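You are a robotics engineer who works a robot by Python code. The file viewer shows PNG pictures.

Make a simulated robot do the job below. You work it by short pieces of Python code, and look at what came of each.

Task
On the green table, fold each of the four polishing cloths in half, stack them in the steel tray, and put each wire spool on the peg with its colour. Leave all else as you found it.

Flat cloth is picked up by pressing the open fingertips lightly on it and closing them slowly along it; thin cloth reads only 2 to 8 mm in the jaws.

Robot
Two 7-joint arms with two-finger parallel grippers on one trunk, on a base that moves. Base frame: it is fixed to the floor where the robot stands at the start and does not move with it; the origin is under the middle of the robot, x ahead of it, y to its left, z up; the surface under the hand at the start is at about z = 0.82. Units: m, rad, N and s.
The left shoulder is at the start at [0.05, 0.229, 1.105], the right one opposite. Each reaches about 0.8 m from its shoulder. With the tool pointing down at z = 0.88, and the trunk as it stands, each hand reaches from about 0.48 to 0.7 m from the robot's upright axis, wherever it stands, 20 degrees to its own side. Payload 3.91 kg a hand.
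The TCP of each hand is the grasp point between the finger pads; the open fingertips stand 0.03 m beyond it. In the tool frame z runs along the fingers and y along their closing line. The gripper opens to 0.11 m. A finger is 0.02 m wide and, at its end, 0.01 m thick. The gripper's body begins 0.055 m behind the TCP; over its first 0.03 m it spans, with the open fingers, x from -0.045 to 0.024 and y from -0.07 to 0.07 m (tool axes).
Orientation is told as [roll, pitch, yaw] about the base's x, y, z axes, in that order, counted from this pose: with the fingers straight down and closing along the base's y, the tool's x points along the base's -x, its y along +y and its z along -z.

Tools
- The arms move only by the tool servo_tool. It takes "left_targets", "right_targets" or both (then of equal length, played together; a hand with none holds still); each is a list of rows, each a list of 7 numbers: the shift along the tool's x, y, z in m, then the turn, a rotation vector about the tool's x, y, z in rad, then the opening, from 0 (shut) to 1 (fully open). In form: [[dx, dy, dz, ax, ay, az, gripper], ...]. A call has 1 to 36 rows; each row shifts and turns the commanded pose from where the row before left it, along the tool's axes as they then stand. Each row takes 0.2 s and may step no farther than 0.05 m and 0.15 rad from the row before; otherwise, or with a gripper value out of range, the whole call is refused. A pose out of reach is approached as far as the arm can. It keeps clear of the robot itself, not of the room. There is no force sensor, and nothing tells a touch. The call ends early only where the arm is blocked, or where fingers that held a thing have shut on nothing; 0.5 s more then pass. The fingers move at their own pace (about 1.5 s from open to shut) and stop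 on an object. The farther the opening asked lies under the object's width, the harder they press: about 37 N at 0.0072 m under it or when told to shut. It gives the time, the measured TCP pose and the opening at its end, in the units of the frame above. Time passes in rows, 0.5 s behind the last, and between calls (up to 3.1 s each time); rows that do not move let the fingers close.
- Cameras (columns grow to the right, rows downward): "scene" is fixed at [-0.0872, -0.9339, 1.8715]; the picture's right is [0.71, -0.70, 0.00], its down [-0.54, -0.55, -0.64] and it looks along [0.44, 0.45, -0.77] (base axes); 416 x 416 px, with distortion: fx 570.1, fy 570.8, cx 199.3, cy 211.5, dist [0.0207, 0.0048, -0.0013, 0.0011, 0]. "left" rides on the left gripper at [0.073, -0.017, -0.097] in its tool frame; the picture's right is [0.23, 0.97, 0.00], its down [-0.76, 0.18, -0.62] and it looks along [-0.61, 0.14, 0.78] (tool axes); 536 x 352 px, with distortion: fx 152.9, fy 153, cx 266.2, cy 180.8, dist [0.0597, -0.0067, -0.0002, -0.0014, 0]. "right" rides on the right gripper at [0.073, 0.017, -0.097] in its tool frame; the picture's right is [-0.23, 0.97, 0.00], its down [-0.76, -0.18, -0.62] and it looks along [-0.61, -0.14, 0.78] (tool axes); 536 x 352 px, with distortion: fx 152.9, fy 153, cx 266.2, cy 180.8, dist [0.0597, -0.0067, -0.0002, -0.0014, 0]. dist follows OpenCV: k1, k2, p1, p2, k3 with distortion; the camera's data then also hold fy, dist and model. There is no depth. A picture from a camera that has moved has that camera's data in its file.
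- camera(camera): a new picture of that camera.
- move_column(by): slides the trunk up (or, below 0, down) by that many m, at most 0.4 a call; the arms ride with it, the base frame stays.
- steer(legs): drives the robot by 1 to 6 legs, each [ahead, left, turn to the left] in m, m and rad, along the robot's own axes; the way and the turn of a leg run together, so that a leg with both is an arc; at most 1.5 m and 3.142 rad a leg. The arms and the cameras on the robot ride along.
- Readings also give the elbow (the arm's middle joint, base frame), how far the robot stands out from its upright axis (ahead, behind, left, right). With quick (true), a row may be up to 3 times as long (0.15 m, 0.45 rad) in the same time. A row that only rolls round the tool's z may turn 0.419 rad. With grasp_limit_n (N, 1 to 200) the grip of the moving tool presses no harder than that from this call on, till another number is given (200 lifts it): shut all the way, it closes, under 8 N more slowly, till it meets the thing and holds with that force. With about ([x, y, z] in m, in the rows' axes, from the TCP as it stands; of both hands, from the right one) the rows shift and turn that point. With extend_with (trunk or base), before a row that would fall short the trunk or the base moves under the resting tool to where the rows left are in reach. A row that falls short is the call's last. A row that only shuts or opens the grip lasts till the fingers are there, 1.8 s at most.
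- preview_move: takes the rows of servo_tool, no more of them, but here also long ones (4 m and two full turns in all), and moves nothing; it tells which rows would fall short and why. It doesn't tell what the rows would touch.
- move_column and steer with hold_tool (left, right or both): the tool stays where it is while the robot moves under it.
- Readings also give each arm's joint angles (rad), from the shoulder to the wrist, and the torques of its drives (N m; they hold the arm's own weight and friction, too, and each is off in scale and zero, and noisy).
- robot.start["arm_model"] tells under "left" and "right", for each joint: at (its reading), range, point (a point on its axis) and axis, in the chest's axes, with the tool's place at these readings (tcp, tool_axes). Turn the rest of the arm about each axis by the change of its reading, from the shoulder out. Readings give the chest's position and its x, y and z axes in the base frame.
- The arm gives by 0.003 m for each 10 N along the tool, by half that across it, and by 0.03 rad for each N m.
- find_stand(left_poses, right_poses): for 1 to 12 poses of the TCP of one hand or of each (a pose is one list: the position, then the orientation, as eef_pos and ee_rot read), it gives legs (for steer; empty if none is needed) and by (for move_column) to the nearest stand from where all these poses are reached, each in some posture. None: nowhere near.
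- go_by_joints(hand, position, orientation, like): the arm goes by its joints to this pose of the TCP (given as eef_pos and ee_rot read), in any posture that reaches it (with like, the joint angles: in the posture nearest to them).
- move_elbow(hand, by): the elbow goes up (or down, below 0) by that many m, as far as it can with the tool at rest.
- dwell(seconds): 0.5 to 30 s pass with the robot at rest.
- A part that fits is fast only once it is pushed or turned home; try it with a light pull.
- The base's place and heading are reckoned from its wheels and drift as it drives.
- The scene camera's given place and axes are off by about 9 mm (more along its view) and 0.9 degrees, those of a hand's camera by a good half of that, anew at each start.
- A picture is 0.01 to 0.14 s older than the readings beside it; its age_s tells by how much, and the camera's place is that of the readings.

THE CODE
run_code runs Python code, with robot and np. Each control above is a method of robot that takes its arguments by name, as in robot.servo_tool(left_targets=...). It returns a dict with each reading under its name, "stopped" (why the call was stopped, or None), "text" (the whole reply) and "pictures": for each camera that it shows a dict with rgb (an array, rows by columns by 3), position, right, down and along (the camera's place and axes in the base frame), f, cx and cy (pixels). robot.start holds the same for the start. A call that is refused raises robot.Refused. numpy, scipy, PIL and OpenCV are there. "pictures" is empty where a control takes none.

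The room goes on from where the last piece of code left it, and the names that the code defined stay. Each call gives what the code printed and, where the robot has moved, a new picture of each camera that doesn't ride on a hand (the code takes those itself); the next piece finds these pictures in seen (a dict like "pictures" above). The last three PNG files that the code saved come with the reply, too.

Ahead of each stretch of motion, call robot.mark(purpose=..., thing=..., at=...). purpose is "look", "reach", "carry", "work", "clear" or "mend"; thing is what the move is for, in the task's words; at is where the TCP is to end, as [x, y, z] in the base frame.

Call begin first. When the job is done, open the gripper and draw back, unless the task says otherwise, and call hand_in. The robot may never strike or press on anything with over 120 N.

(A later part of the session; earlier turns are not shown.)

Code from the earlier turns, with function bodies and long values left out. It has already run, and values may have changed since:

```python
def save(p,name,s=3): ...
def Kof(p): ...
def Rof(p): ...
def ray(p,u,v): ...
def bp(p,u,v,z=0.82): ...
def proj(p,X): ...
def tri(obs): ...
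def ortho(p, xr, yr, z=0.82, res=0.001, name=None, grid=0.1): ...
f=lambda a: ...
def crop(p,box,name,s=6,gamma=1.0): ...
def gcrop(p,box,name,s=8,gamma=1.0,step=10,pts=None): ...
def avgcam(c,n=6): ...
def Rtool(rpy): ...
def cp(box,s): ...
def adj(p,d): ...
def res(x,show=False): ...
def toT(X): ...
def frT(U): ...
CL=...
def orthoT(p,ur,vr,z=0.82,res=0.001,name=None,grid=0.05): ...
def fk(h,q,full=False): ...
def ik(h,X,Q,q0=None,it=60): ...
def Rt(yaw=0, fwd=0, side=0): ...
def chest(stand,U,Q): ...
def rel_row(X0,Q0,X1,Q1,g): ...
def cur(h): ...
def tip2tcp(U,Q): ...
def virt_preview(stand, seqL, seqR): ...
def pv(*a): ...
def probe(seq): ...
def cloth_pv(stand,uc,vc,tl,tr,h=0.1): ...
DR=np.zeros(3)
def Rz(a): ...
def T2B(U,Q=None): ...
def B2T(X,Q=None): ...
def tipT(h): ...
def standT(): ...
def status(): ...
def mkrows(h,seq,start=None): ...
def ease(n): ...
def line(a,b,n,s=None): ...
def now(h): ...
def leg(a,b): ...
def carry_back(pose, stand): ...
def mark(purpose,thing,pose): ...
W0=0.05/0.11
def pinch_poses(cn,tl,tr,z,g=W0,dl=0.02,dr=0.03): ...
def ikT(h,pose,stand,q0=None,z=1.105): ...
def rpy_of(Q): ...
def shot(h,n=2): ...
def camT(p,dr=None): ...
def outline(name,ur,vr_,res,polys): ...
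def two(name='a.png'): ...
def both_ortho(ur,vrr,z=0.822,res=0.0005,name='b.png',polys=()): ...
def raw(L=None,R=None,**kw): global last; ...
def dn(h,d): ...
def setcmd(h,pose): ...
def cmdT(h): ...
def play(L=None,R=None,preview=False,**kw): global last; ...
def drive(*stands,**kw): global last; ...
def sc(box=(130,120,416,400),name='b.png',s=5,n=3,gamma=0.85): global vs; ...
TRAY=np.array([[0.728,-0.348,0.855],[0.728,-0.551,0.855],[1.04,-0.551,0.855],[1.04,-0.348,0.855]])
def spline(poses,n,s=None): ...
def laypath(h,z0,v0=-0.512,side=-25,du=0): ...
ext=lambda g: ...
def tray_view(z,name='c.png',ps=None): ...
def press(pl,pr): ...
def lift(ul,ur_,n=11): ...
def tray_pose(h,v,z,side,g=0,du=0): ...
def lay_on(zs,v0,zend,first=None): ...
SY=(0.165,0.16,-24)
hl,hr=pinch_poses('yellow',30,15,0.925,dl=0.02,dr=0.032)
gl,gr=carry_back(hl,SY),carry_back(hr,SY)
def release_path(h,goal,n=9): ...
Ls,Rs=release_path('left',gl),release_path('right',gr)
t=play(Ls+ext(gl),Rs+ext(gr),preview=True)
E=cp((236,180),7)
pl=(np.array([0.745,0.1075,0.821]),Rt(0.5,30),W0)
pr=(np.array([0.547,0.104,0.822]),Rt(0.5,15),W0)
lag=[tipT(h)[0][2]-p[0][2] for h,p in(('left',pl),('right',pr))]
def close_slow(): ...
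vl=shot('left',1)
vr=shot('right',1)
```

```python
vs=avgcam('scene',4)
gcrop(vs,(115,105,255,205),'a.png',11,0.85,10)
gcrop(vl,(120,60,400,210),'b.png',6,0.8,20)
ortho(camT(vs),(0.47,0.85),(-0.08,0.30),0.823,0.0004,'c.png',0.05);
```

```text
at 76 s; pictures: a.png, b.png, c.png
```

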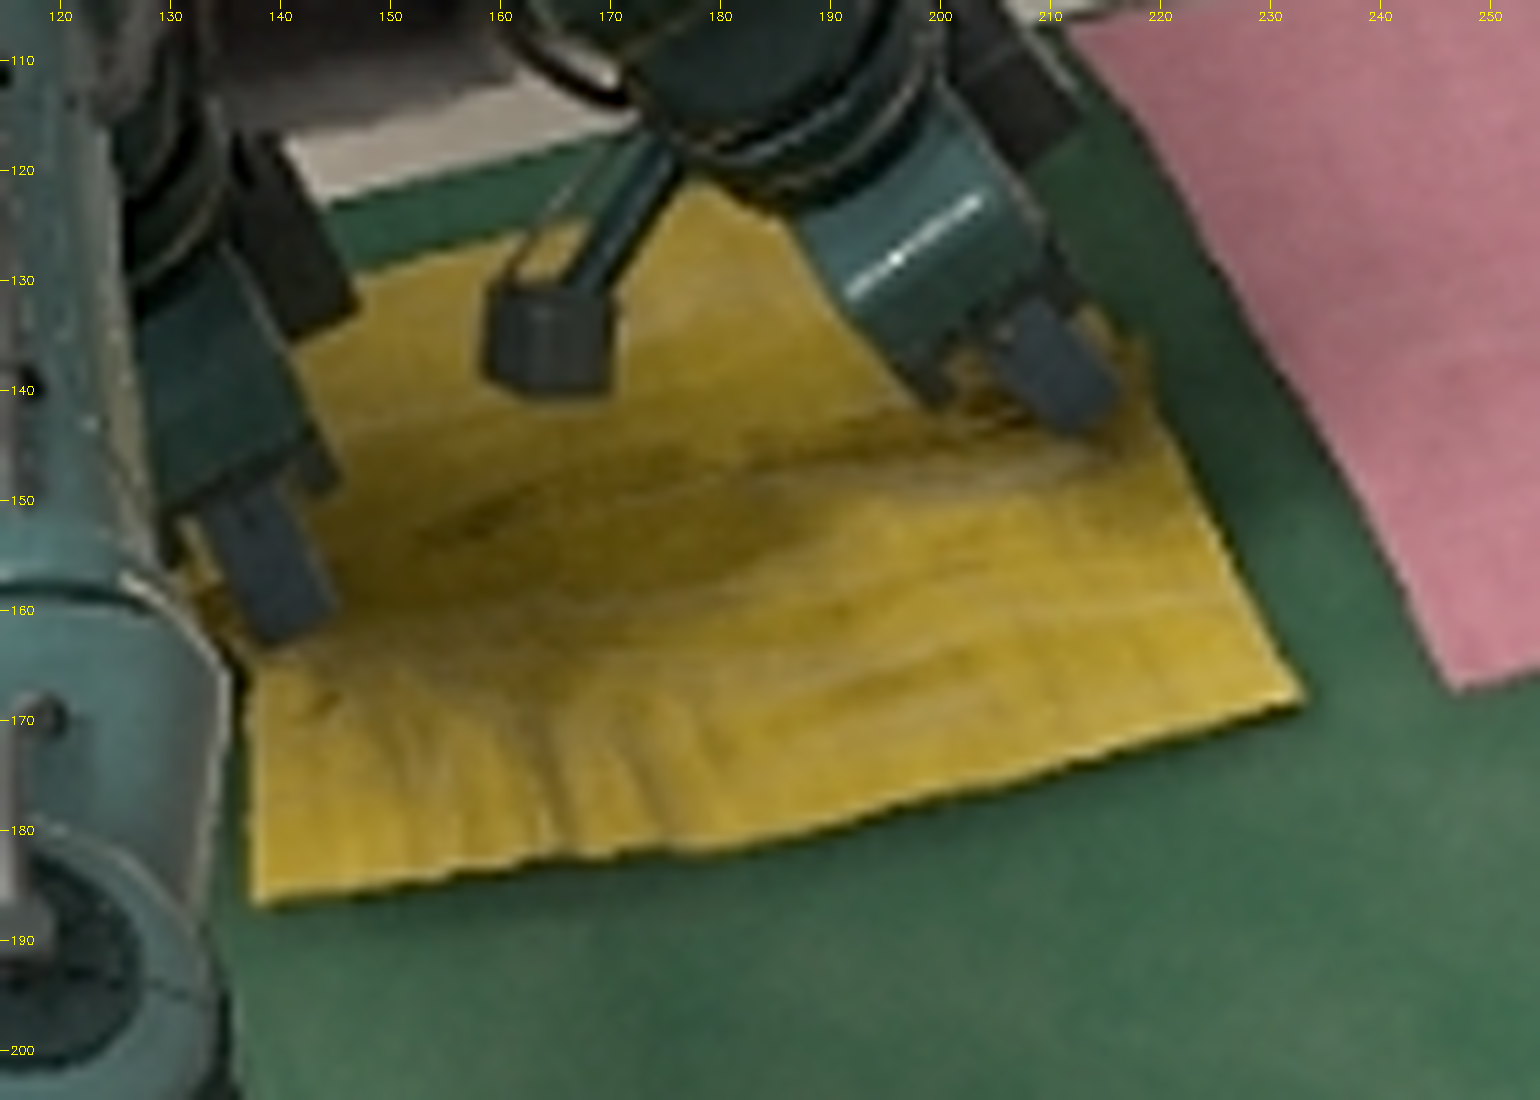

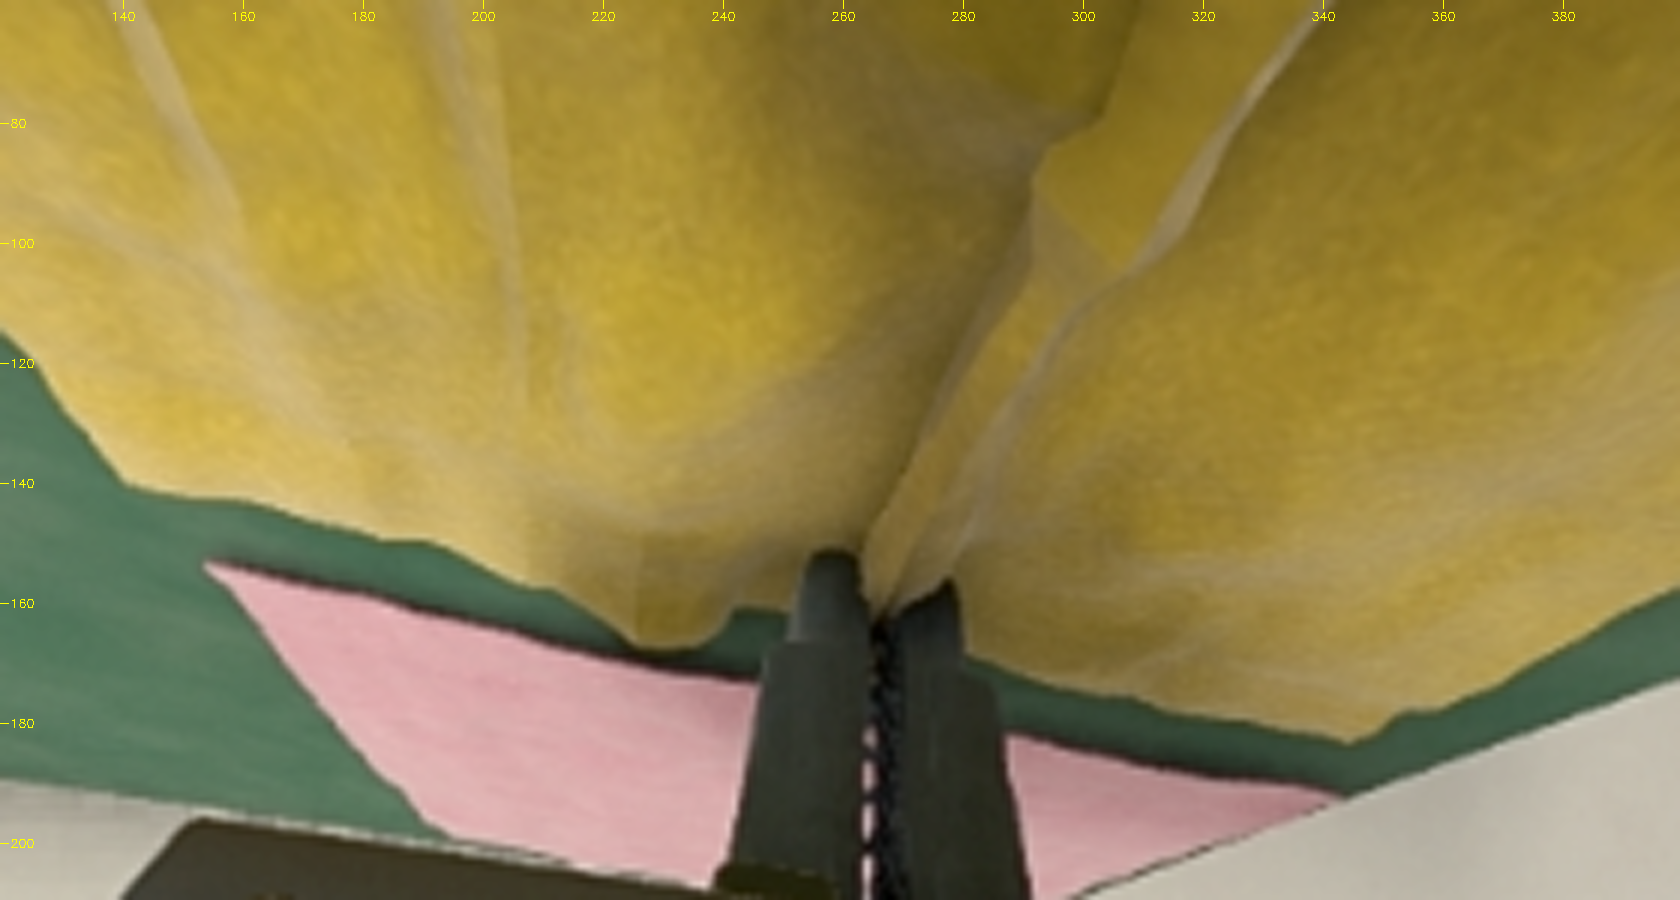

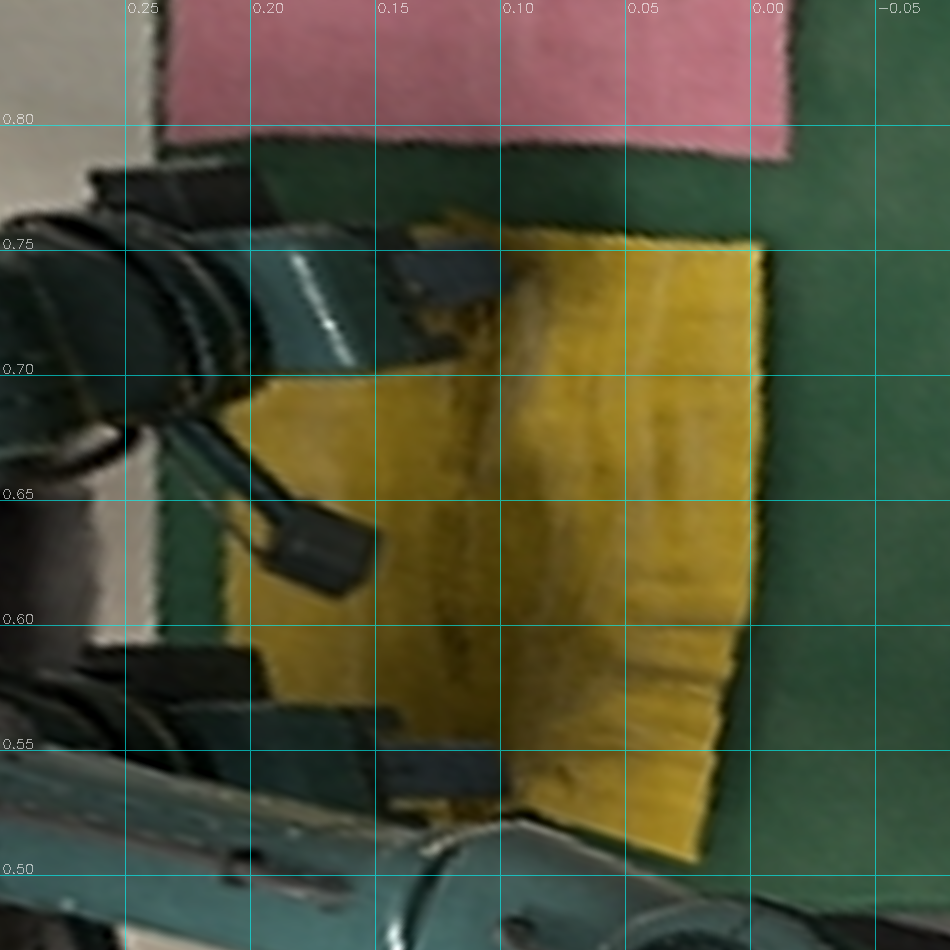

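```python
ul=(np.array([0.775,0.085,0.995]),Rt(0,30,-5),0); ur_=(np.array([0.577,0.082,0.995]),Rt(0,15,-5),0)
mark('work','yellow polishing cloth',ur_)
lift(ul,ur_); status()
vl=shot('left',1);vr=shot('right',1);two()
sc((110,60,280,220),s=8,n=1)
```

```text
left off target (mm) [ 0.   0.3 -0. ] rot [-0.     0.001  0.   ]
right off target (mm) [-0.3  0.9  0.4] rot [-0.002  0.005 -0.001]
left tip [0.775  0.0853 0.995 ] z-axis [ 0.499 -0.076 -0.863] w 0.002 q [ 1.78  0.65 -1.6   1.67 -1.91  1.5  -1.68]
right tip [0.5767 0.0829 0.9954] z-axis [ 0.254 -0.086 -0.963] w 0.0027 q [ 1.72 -0.03 -1.39  1.61  1.45 -1.73  1.2 ]
t 78.6 stand [  0.168   0.154 -23.806] chest z 1.1063 stopped None
at 80 s; pictures: scene, a.png, b.png
```

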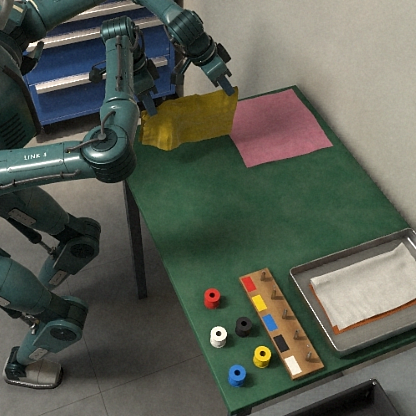

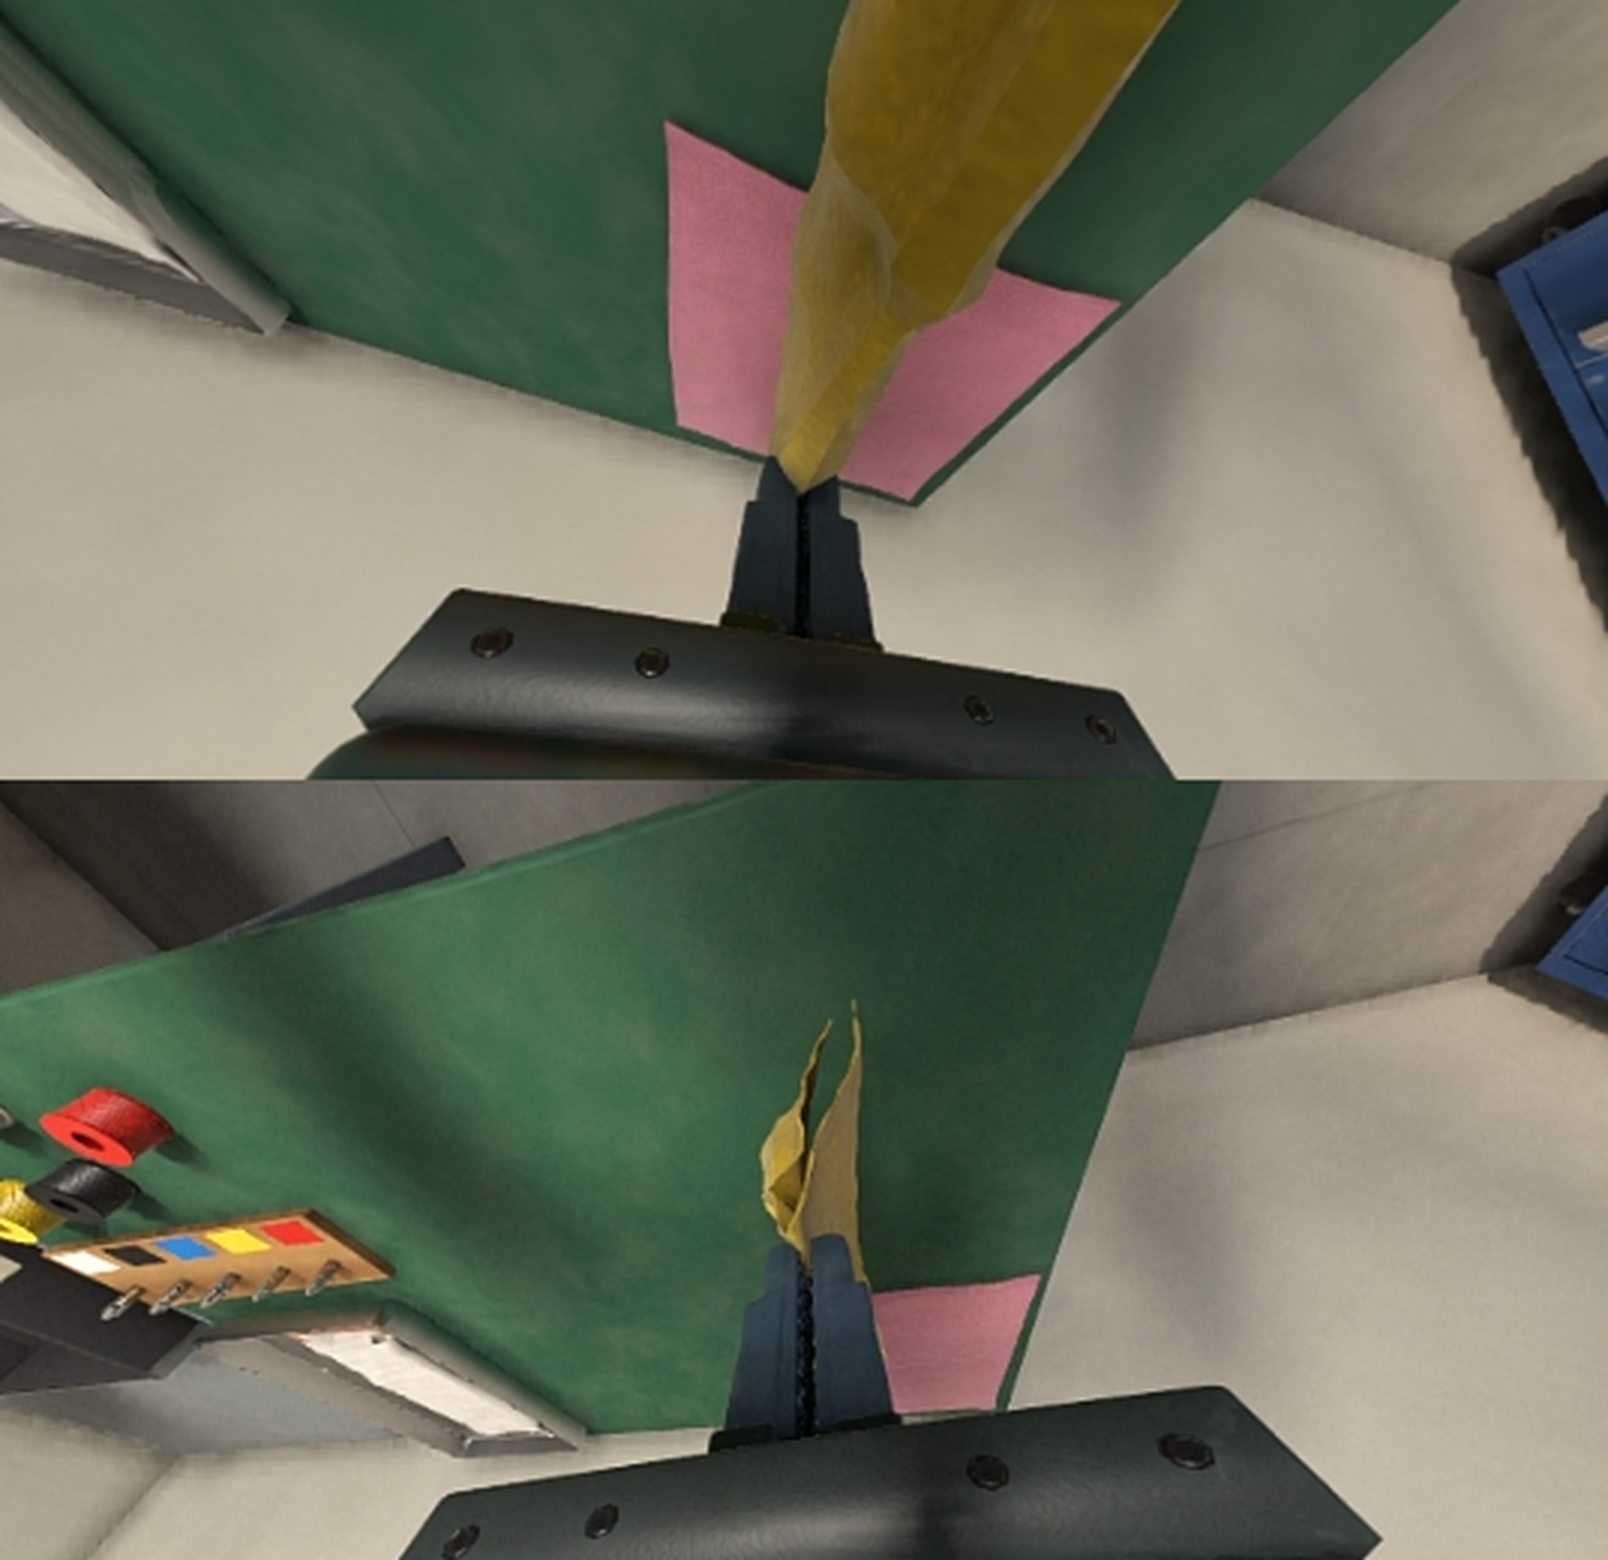

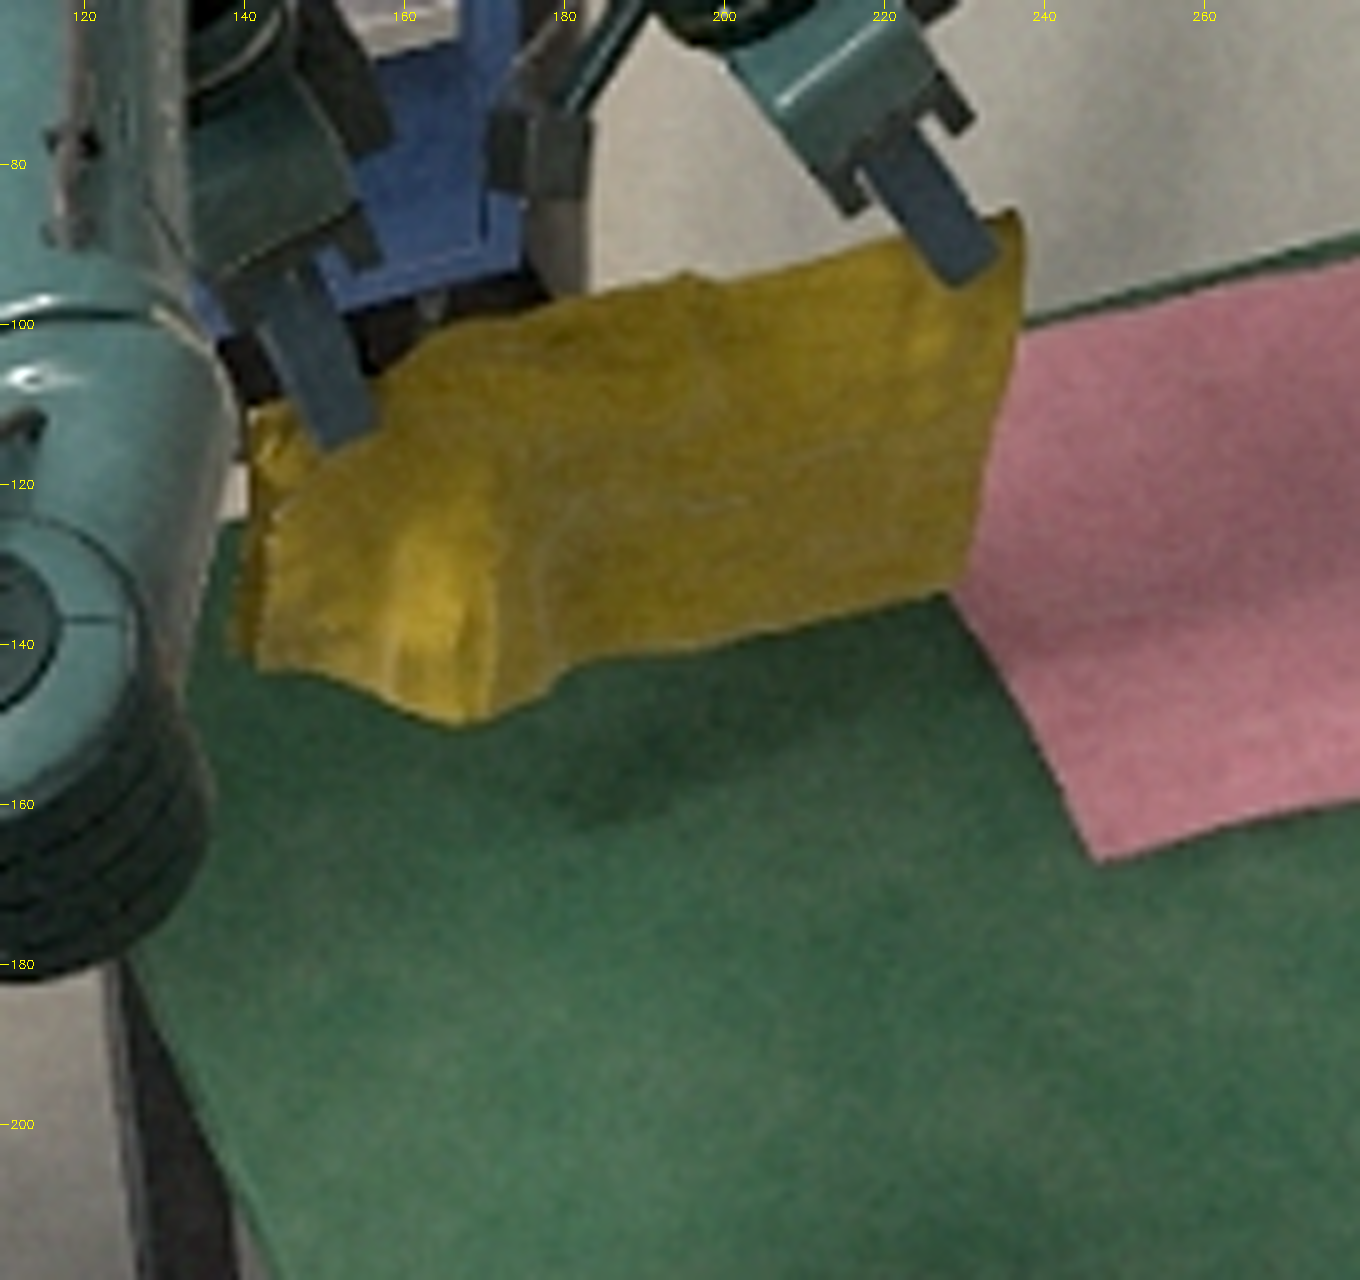

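```python
TL,TR,SEP=30,13,0.2
mark('carry','yellow polishing cloth',tray_pose('right',-0.40,0.86,-25))
drive((0.277,-0.23,-25)); status()
vl=shot('left',1);vr=shot('right',1)
both_ortho((0.6,1.1),(-0.62,-0.22),z=0.854,res=0.0005,polys=[TRAY],name='a.png')
paths={h:spline([cmdT(h),tray_pose(h,-0.47,0.992,-20),tray_pose(h,-0.51,0.964,-25)],11) for h in('left','right')}
t=play(paths['left'],paths['right'],preview=True); print(t)
```

```text
left tip [ 0.875  -0.319   0.9945] z-axis [ 0.497 -0.089 -0.863] w 0.002 q [ 1.78  0.65 -1.61  1.67 -1.91  1.5  -1.67]
right tip [ 0.6766 -0.3161  0.995 ] z-axis [ 0.253 -0.092 -0.963] w 0.0027 q [ 1.71 -0.03 -1.39  1.62  1.45 -1.73  1.2 ]
t 83.2 stand [  0.268  -0.235 -25.468] chest z 1.1061 stopped None
every row is in reach
at 84 s; pictures: scene, a.png
```

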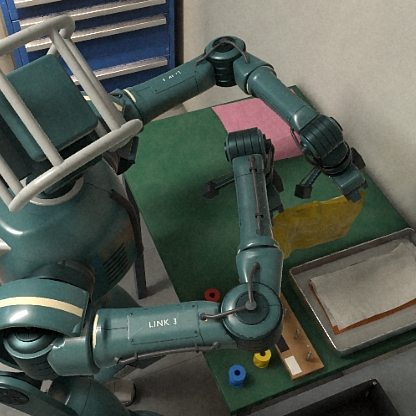

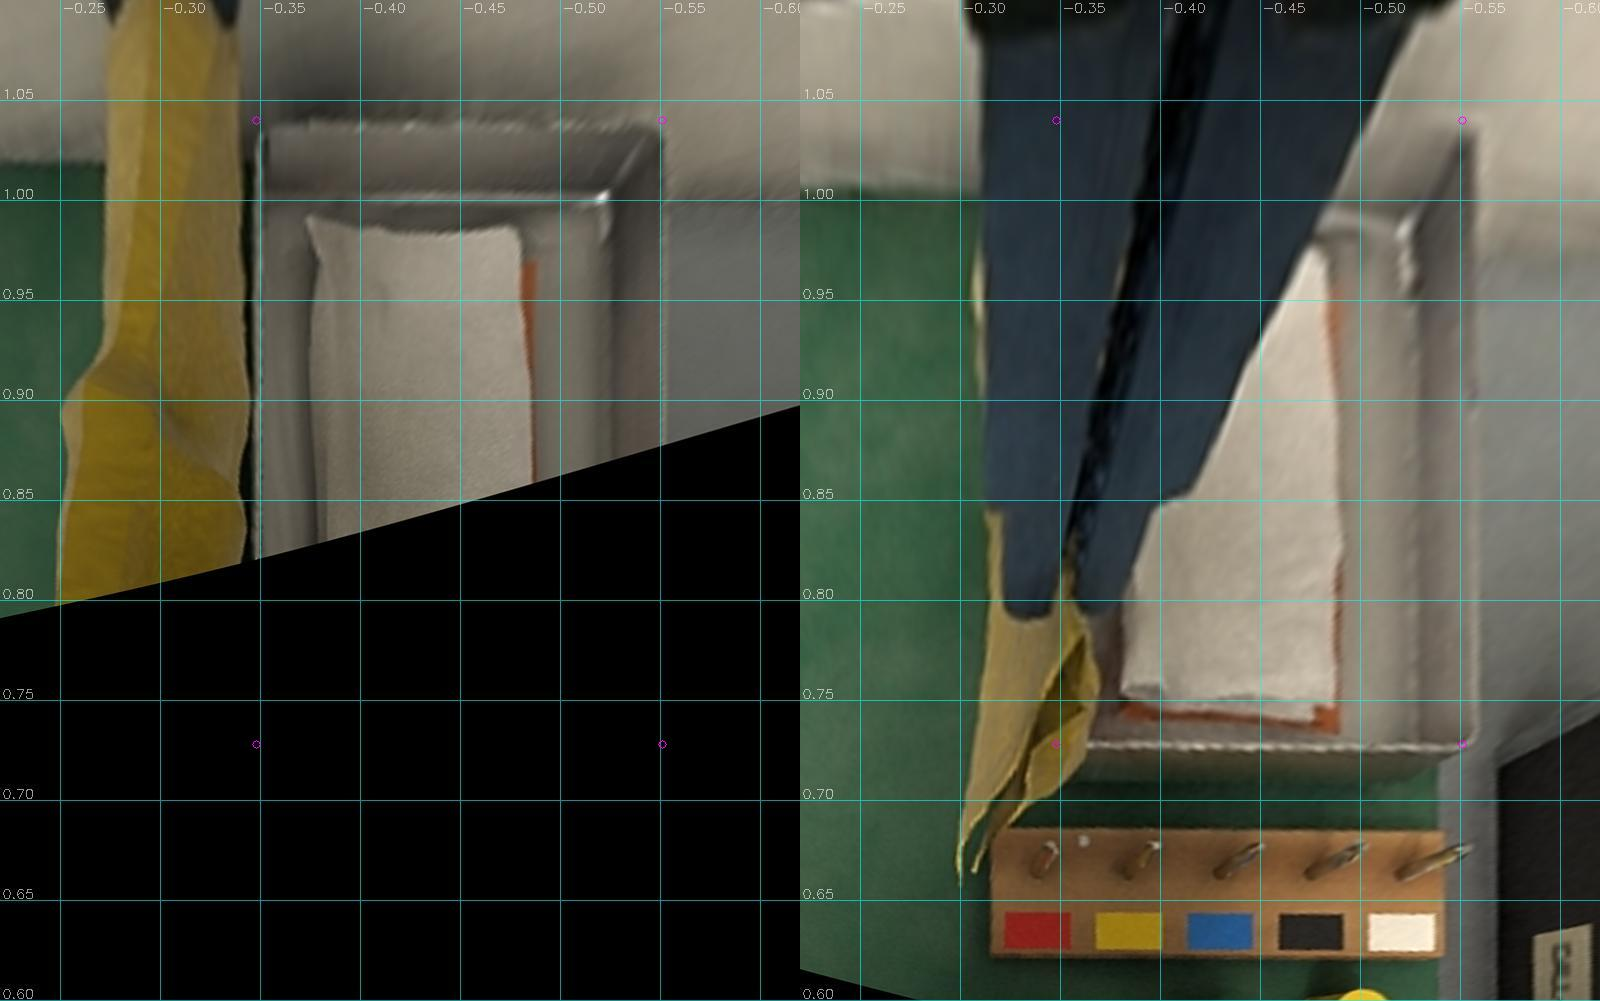

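```python
DR[:]=[0.003,0.007,0]
paths={h:spline([cmdT(h),tray_pose(h,-0.47,0.992,-20,du=-0.002),tray_pose(h,-0.51,0.964,-25,du=-0.002)],11) for h in('left','right')}
t=play(paths['left'],paths['right'],preview=True); print(t)
if t.startswith('every'):
    play(paths['left'],paths['right']); status()
    vl=shot('left',1);vr=shot('right',1);two()
    sc((236,180,416,380),s=7,n=1)
    tray_view(0.85)
```

```text
every row is in reach
left off target (mm) [ 0.   0.3 -0.3] rot [ 0.003 -0.005  0.003]
right off target (mm) [ 0.7 -0.5 -0.2] rot [ 0.004  0.002 -0.004]
left tip [ 0.988  -0.5057  0.9637] z-axis [ 0.505 -0.362 -0.783] w 0.002 q [ 1.6   0.   -1.49  0.5  -1.86  1.   -2.01]
right tip [ 0.7887 -0.5105  0.9638] z-axis [ 0.222 -0.409 -0.885] w 0.0027 q [ 1.71  0.08 -1.61  1.2   1.23 -1.68  0.6 ]
t 86.4 stand [  0.272  -0.228 -25.468] chest z 1.1073 stopped None
at 87 s; pictures: scene, a.png, b.png, c.png
```

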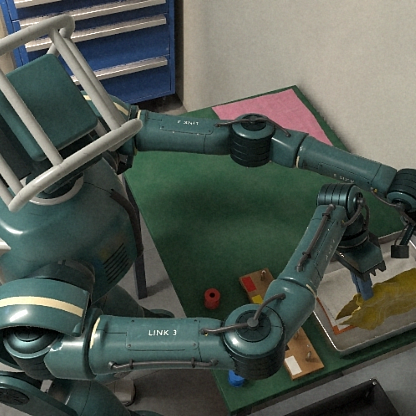

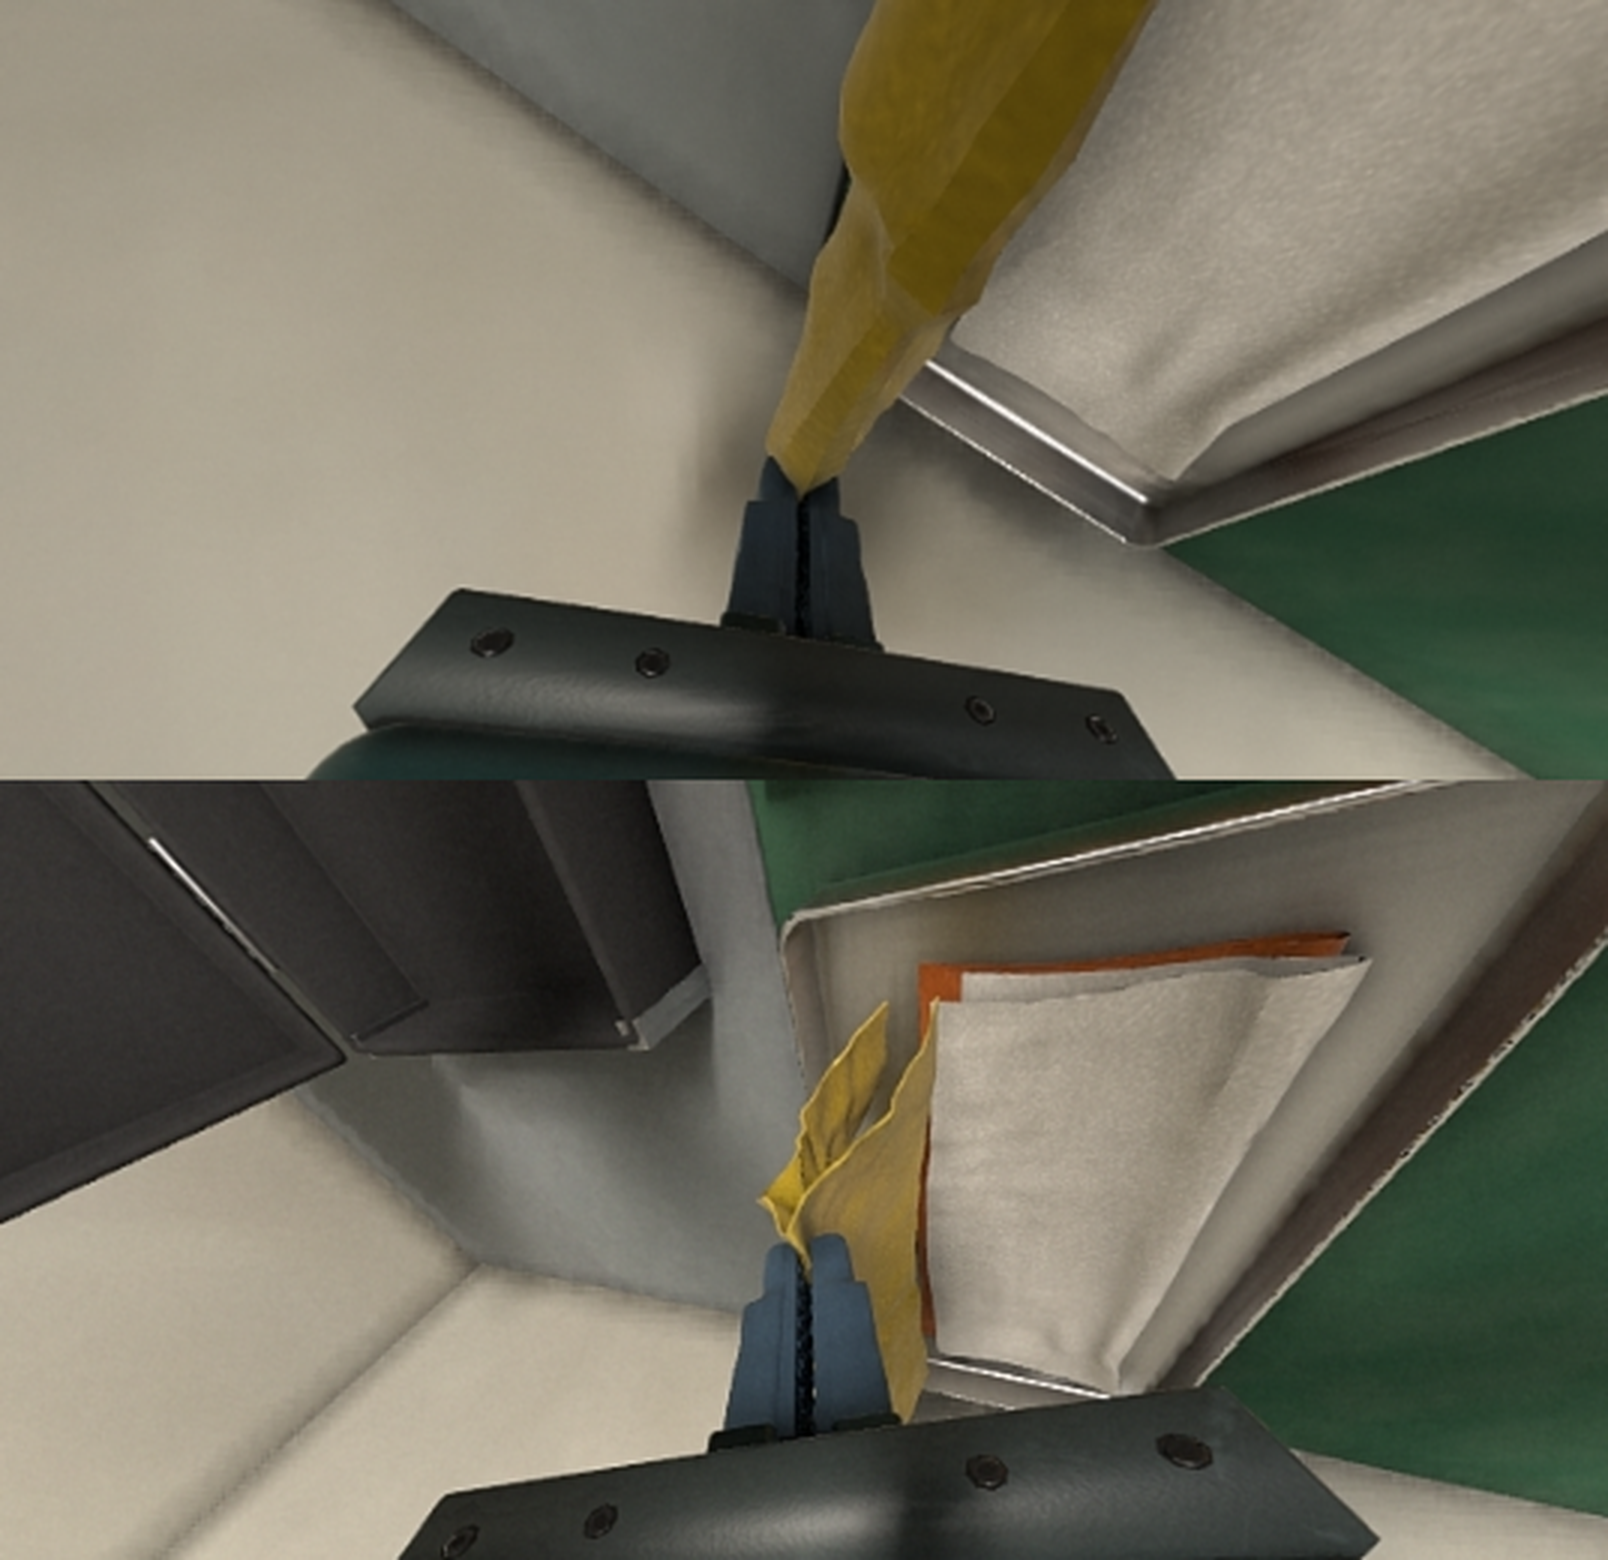

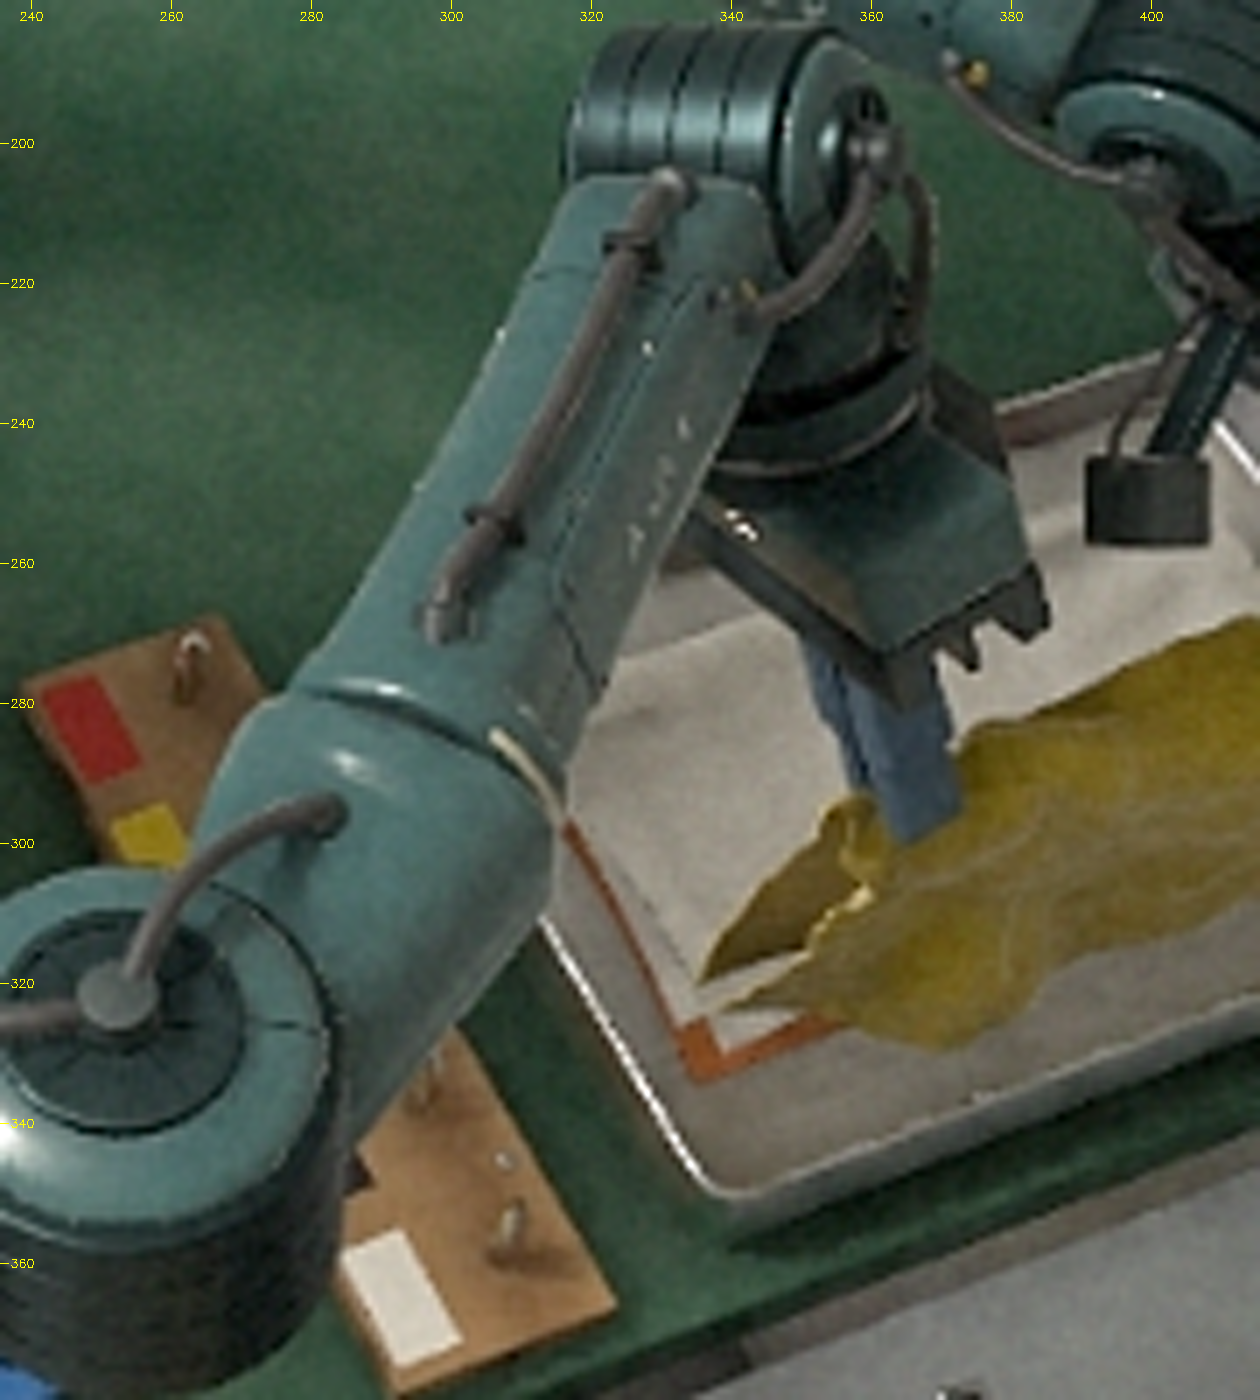

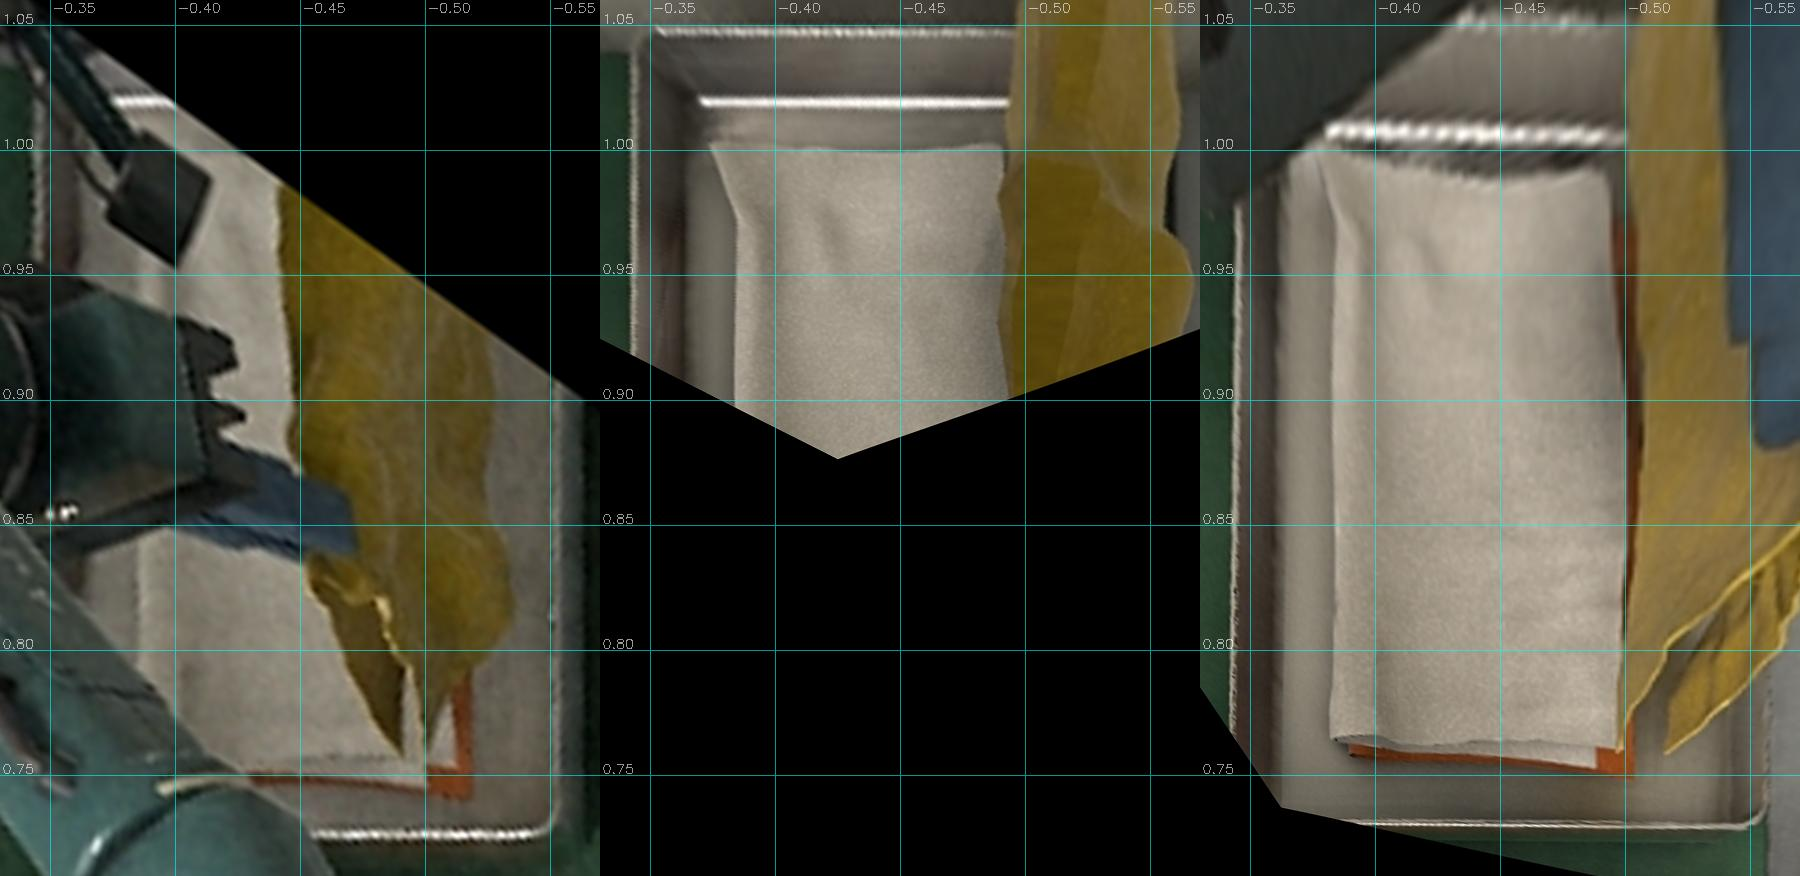

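```python
def lay_on(zs,v0,zend,du=0,dvend=0.11):
    pts=[(0,0.113),(0.014,0.100),(0.04,0.082),(0.067,0.058),(0.091,0.036)]
    return {h:spline([cmdT(h)]+[tray_pose(h,v0+dv,max(zs+hh,zend+0.01),-25,du=du) for dv,hh in pts]+[tray_pose(h,v0+dvend,zend,-25,du=du)],13) for h in('left','right')}
lay=lay_on(0.833,-0.507,0.856,du=-0.002,dvend=0.109)
play(lay['left'],lay['right']); status()
vl=shot('left',1);vr=shot('right',1);two()
sc((236,180,416,380),s=7,n=2)
```

```text
left off target (mm) [-0.7 -0.5 -0.7] rot [ 0.003 -0.002  0.002]
right off target (mm) [-0.1 -0.1 -0. ] rot [0.001 0.002 0.003]
left tip [ 0.9873 -0.3945  0.8553] z-axis [ 0.502 -0.363 -0.785] w 0.002 q [ 1.44  0.45 -1.59  1.1  -2.02  0.87 -1.76]
right tip [ 0.7879 -0.3981  0.856 ] z-axis [ 0.224 -0.41  -0.884] w 0.0027 q [ 1.53 -0.2  -1.71  1.08  1.14 -1.6   0.8 ]
t 90.7 stand [  0.272  -0.228 -25.468] chest z 1.1066 stopped None
at 91 s; pictures: scene, a.png, b.png
```

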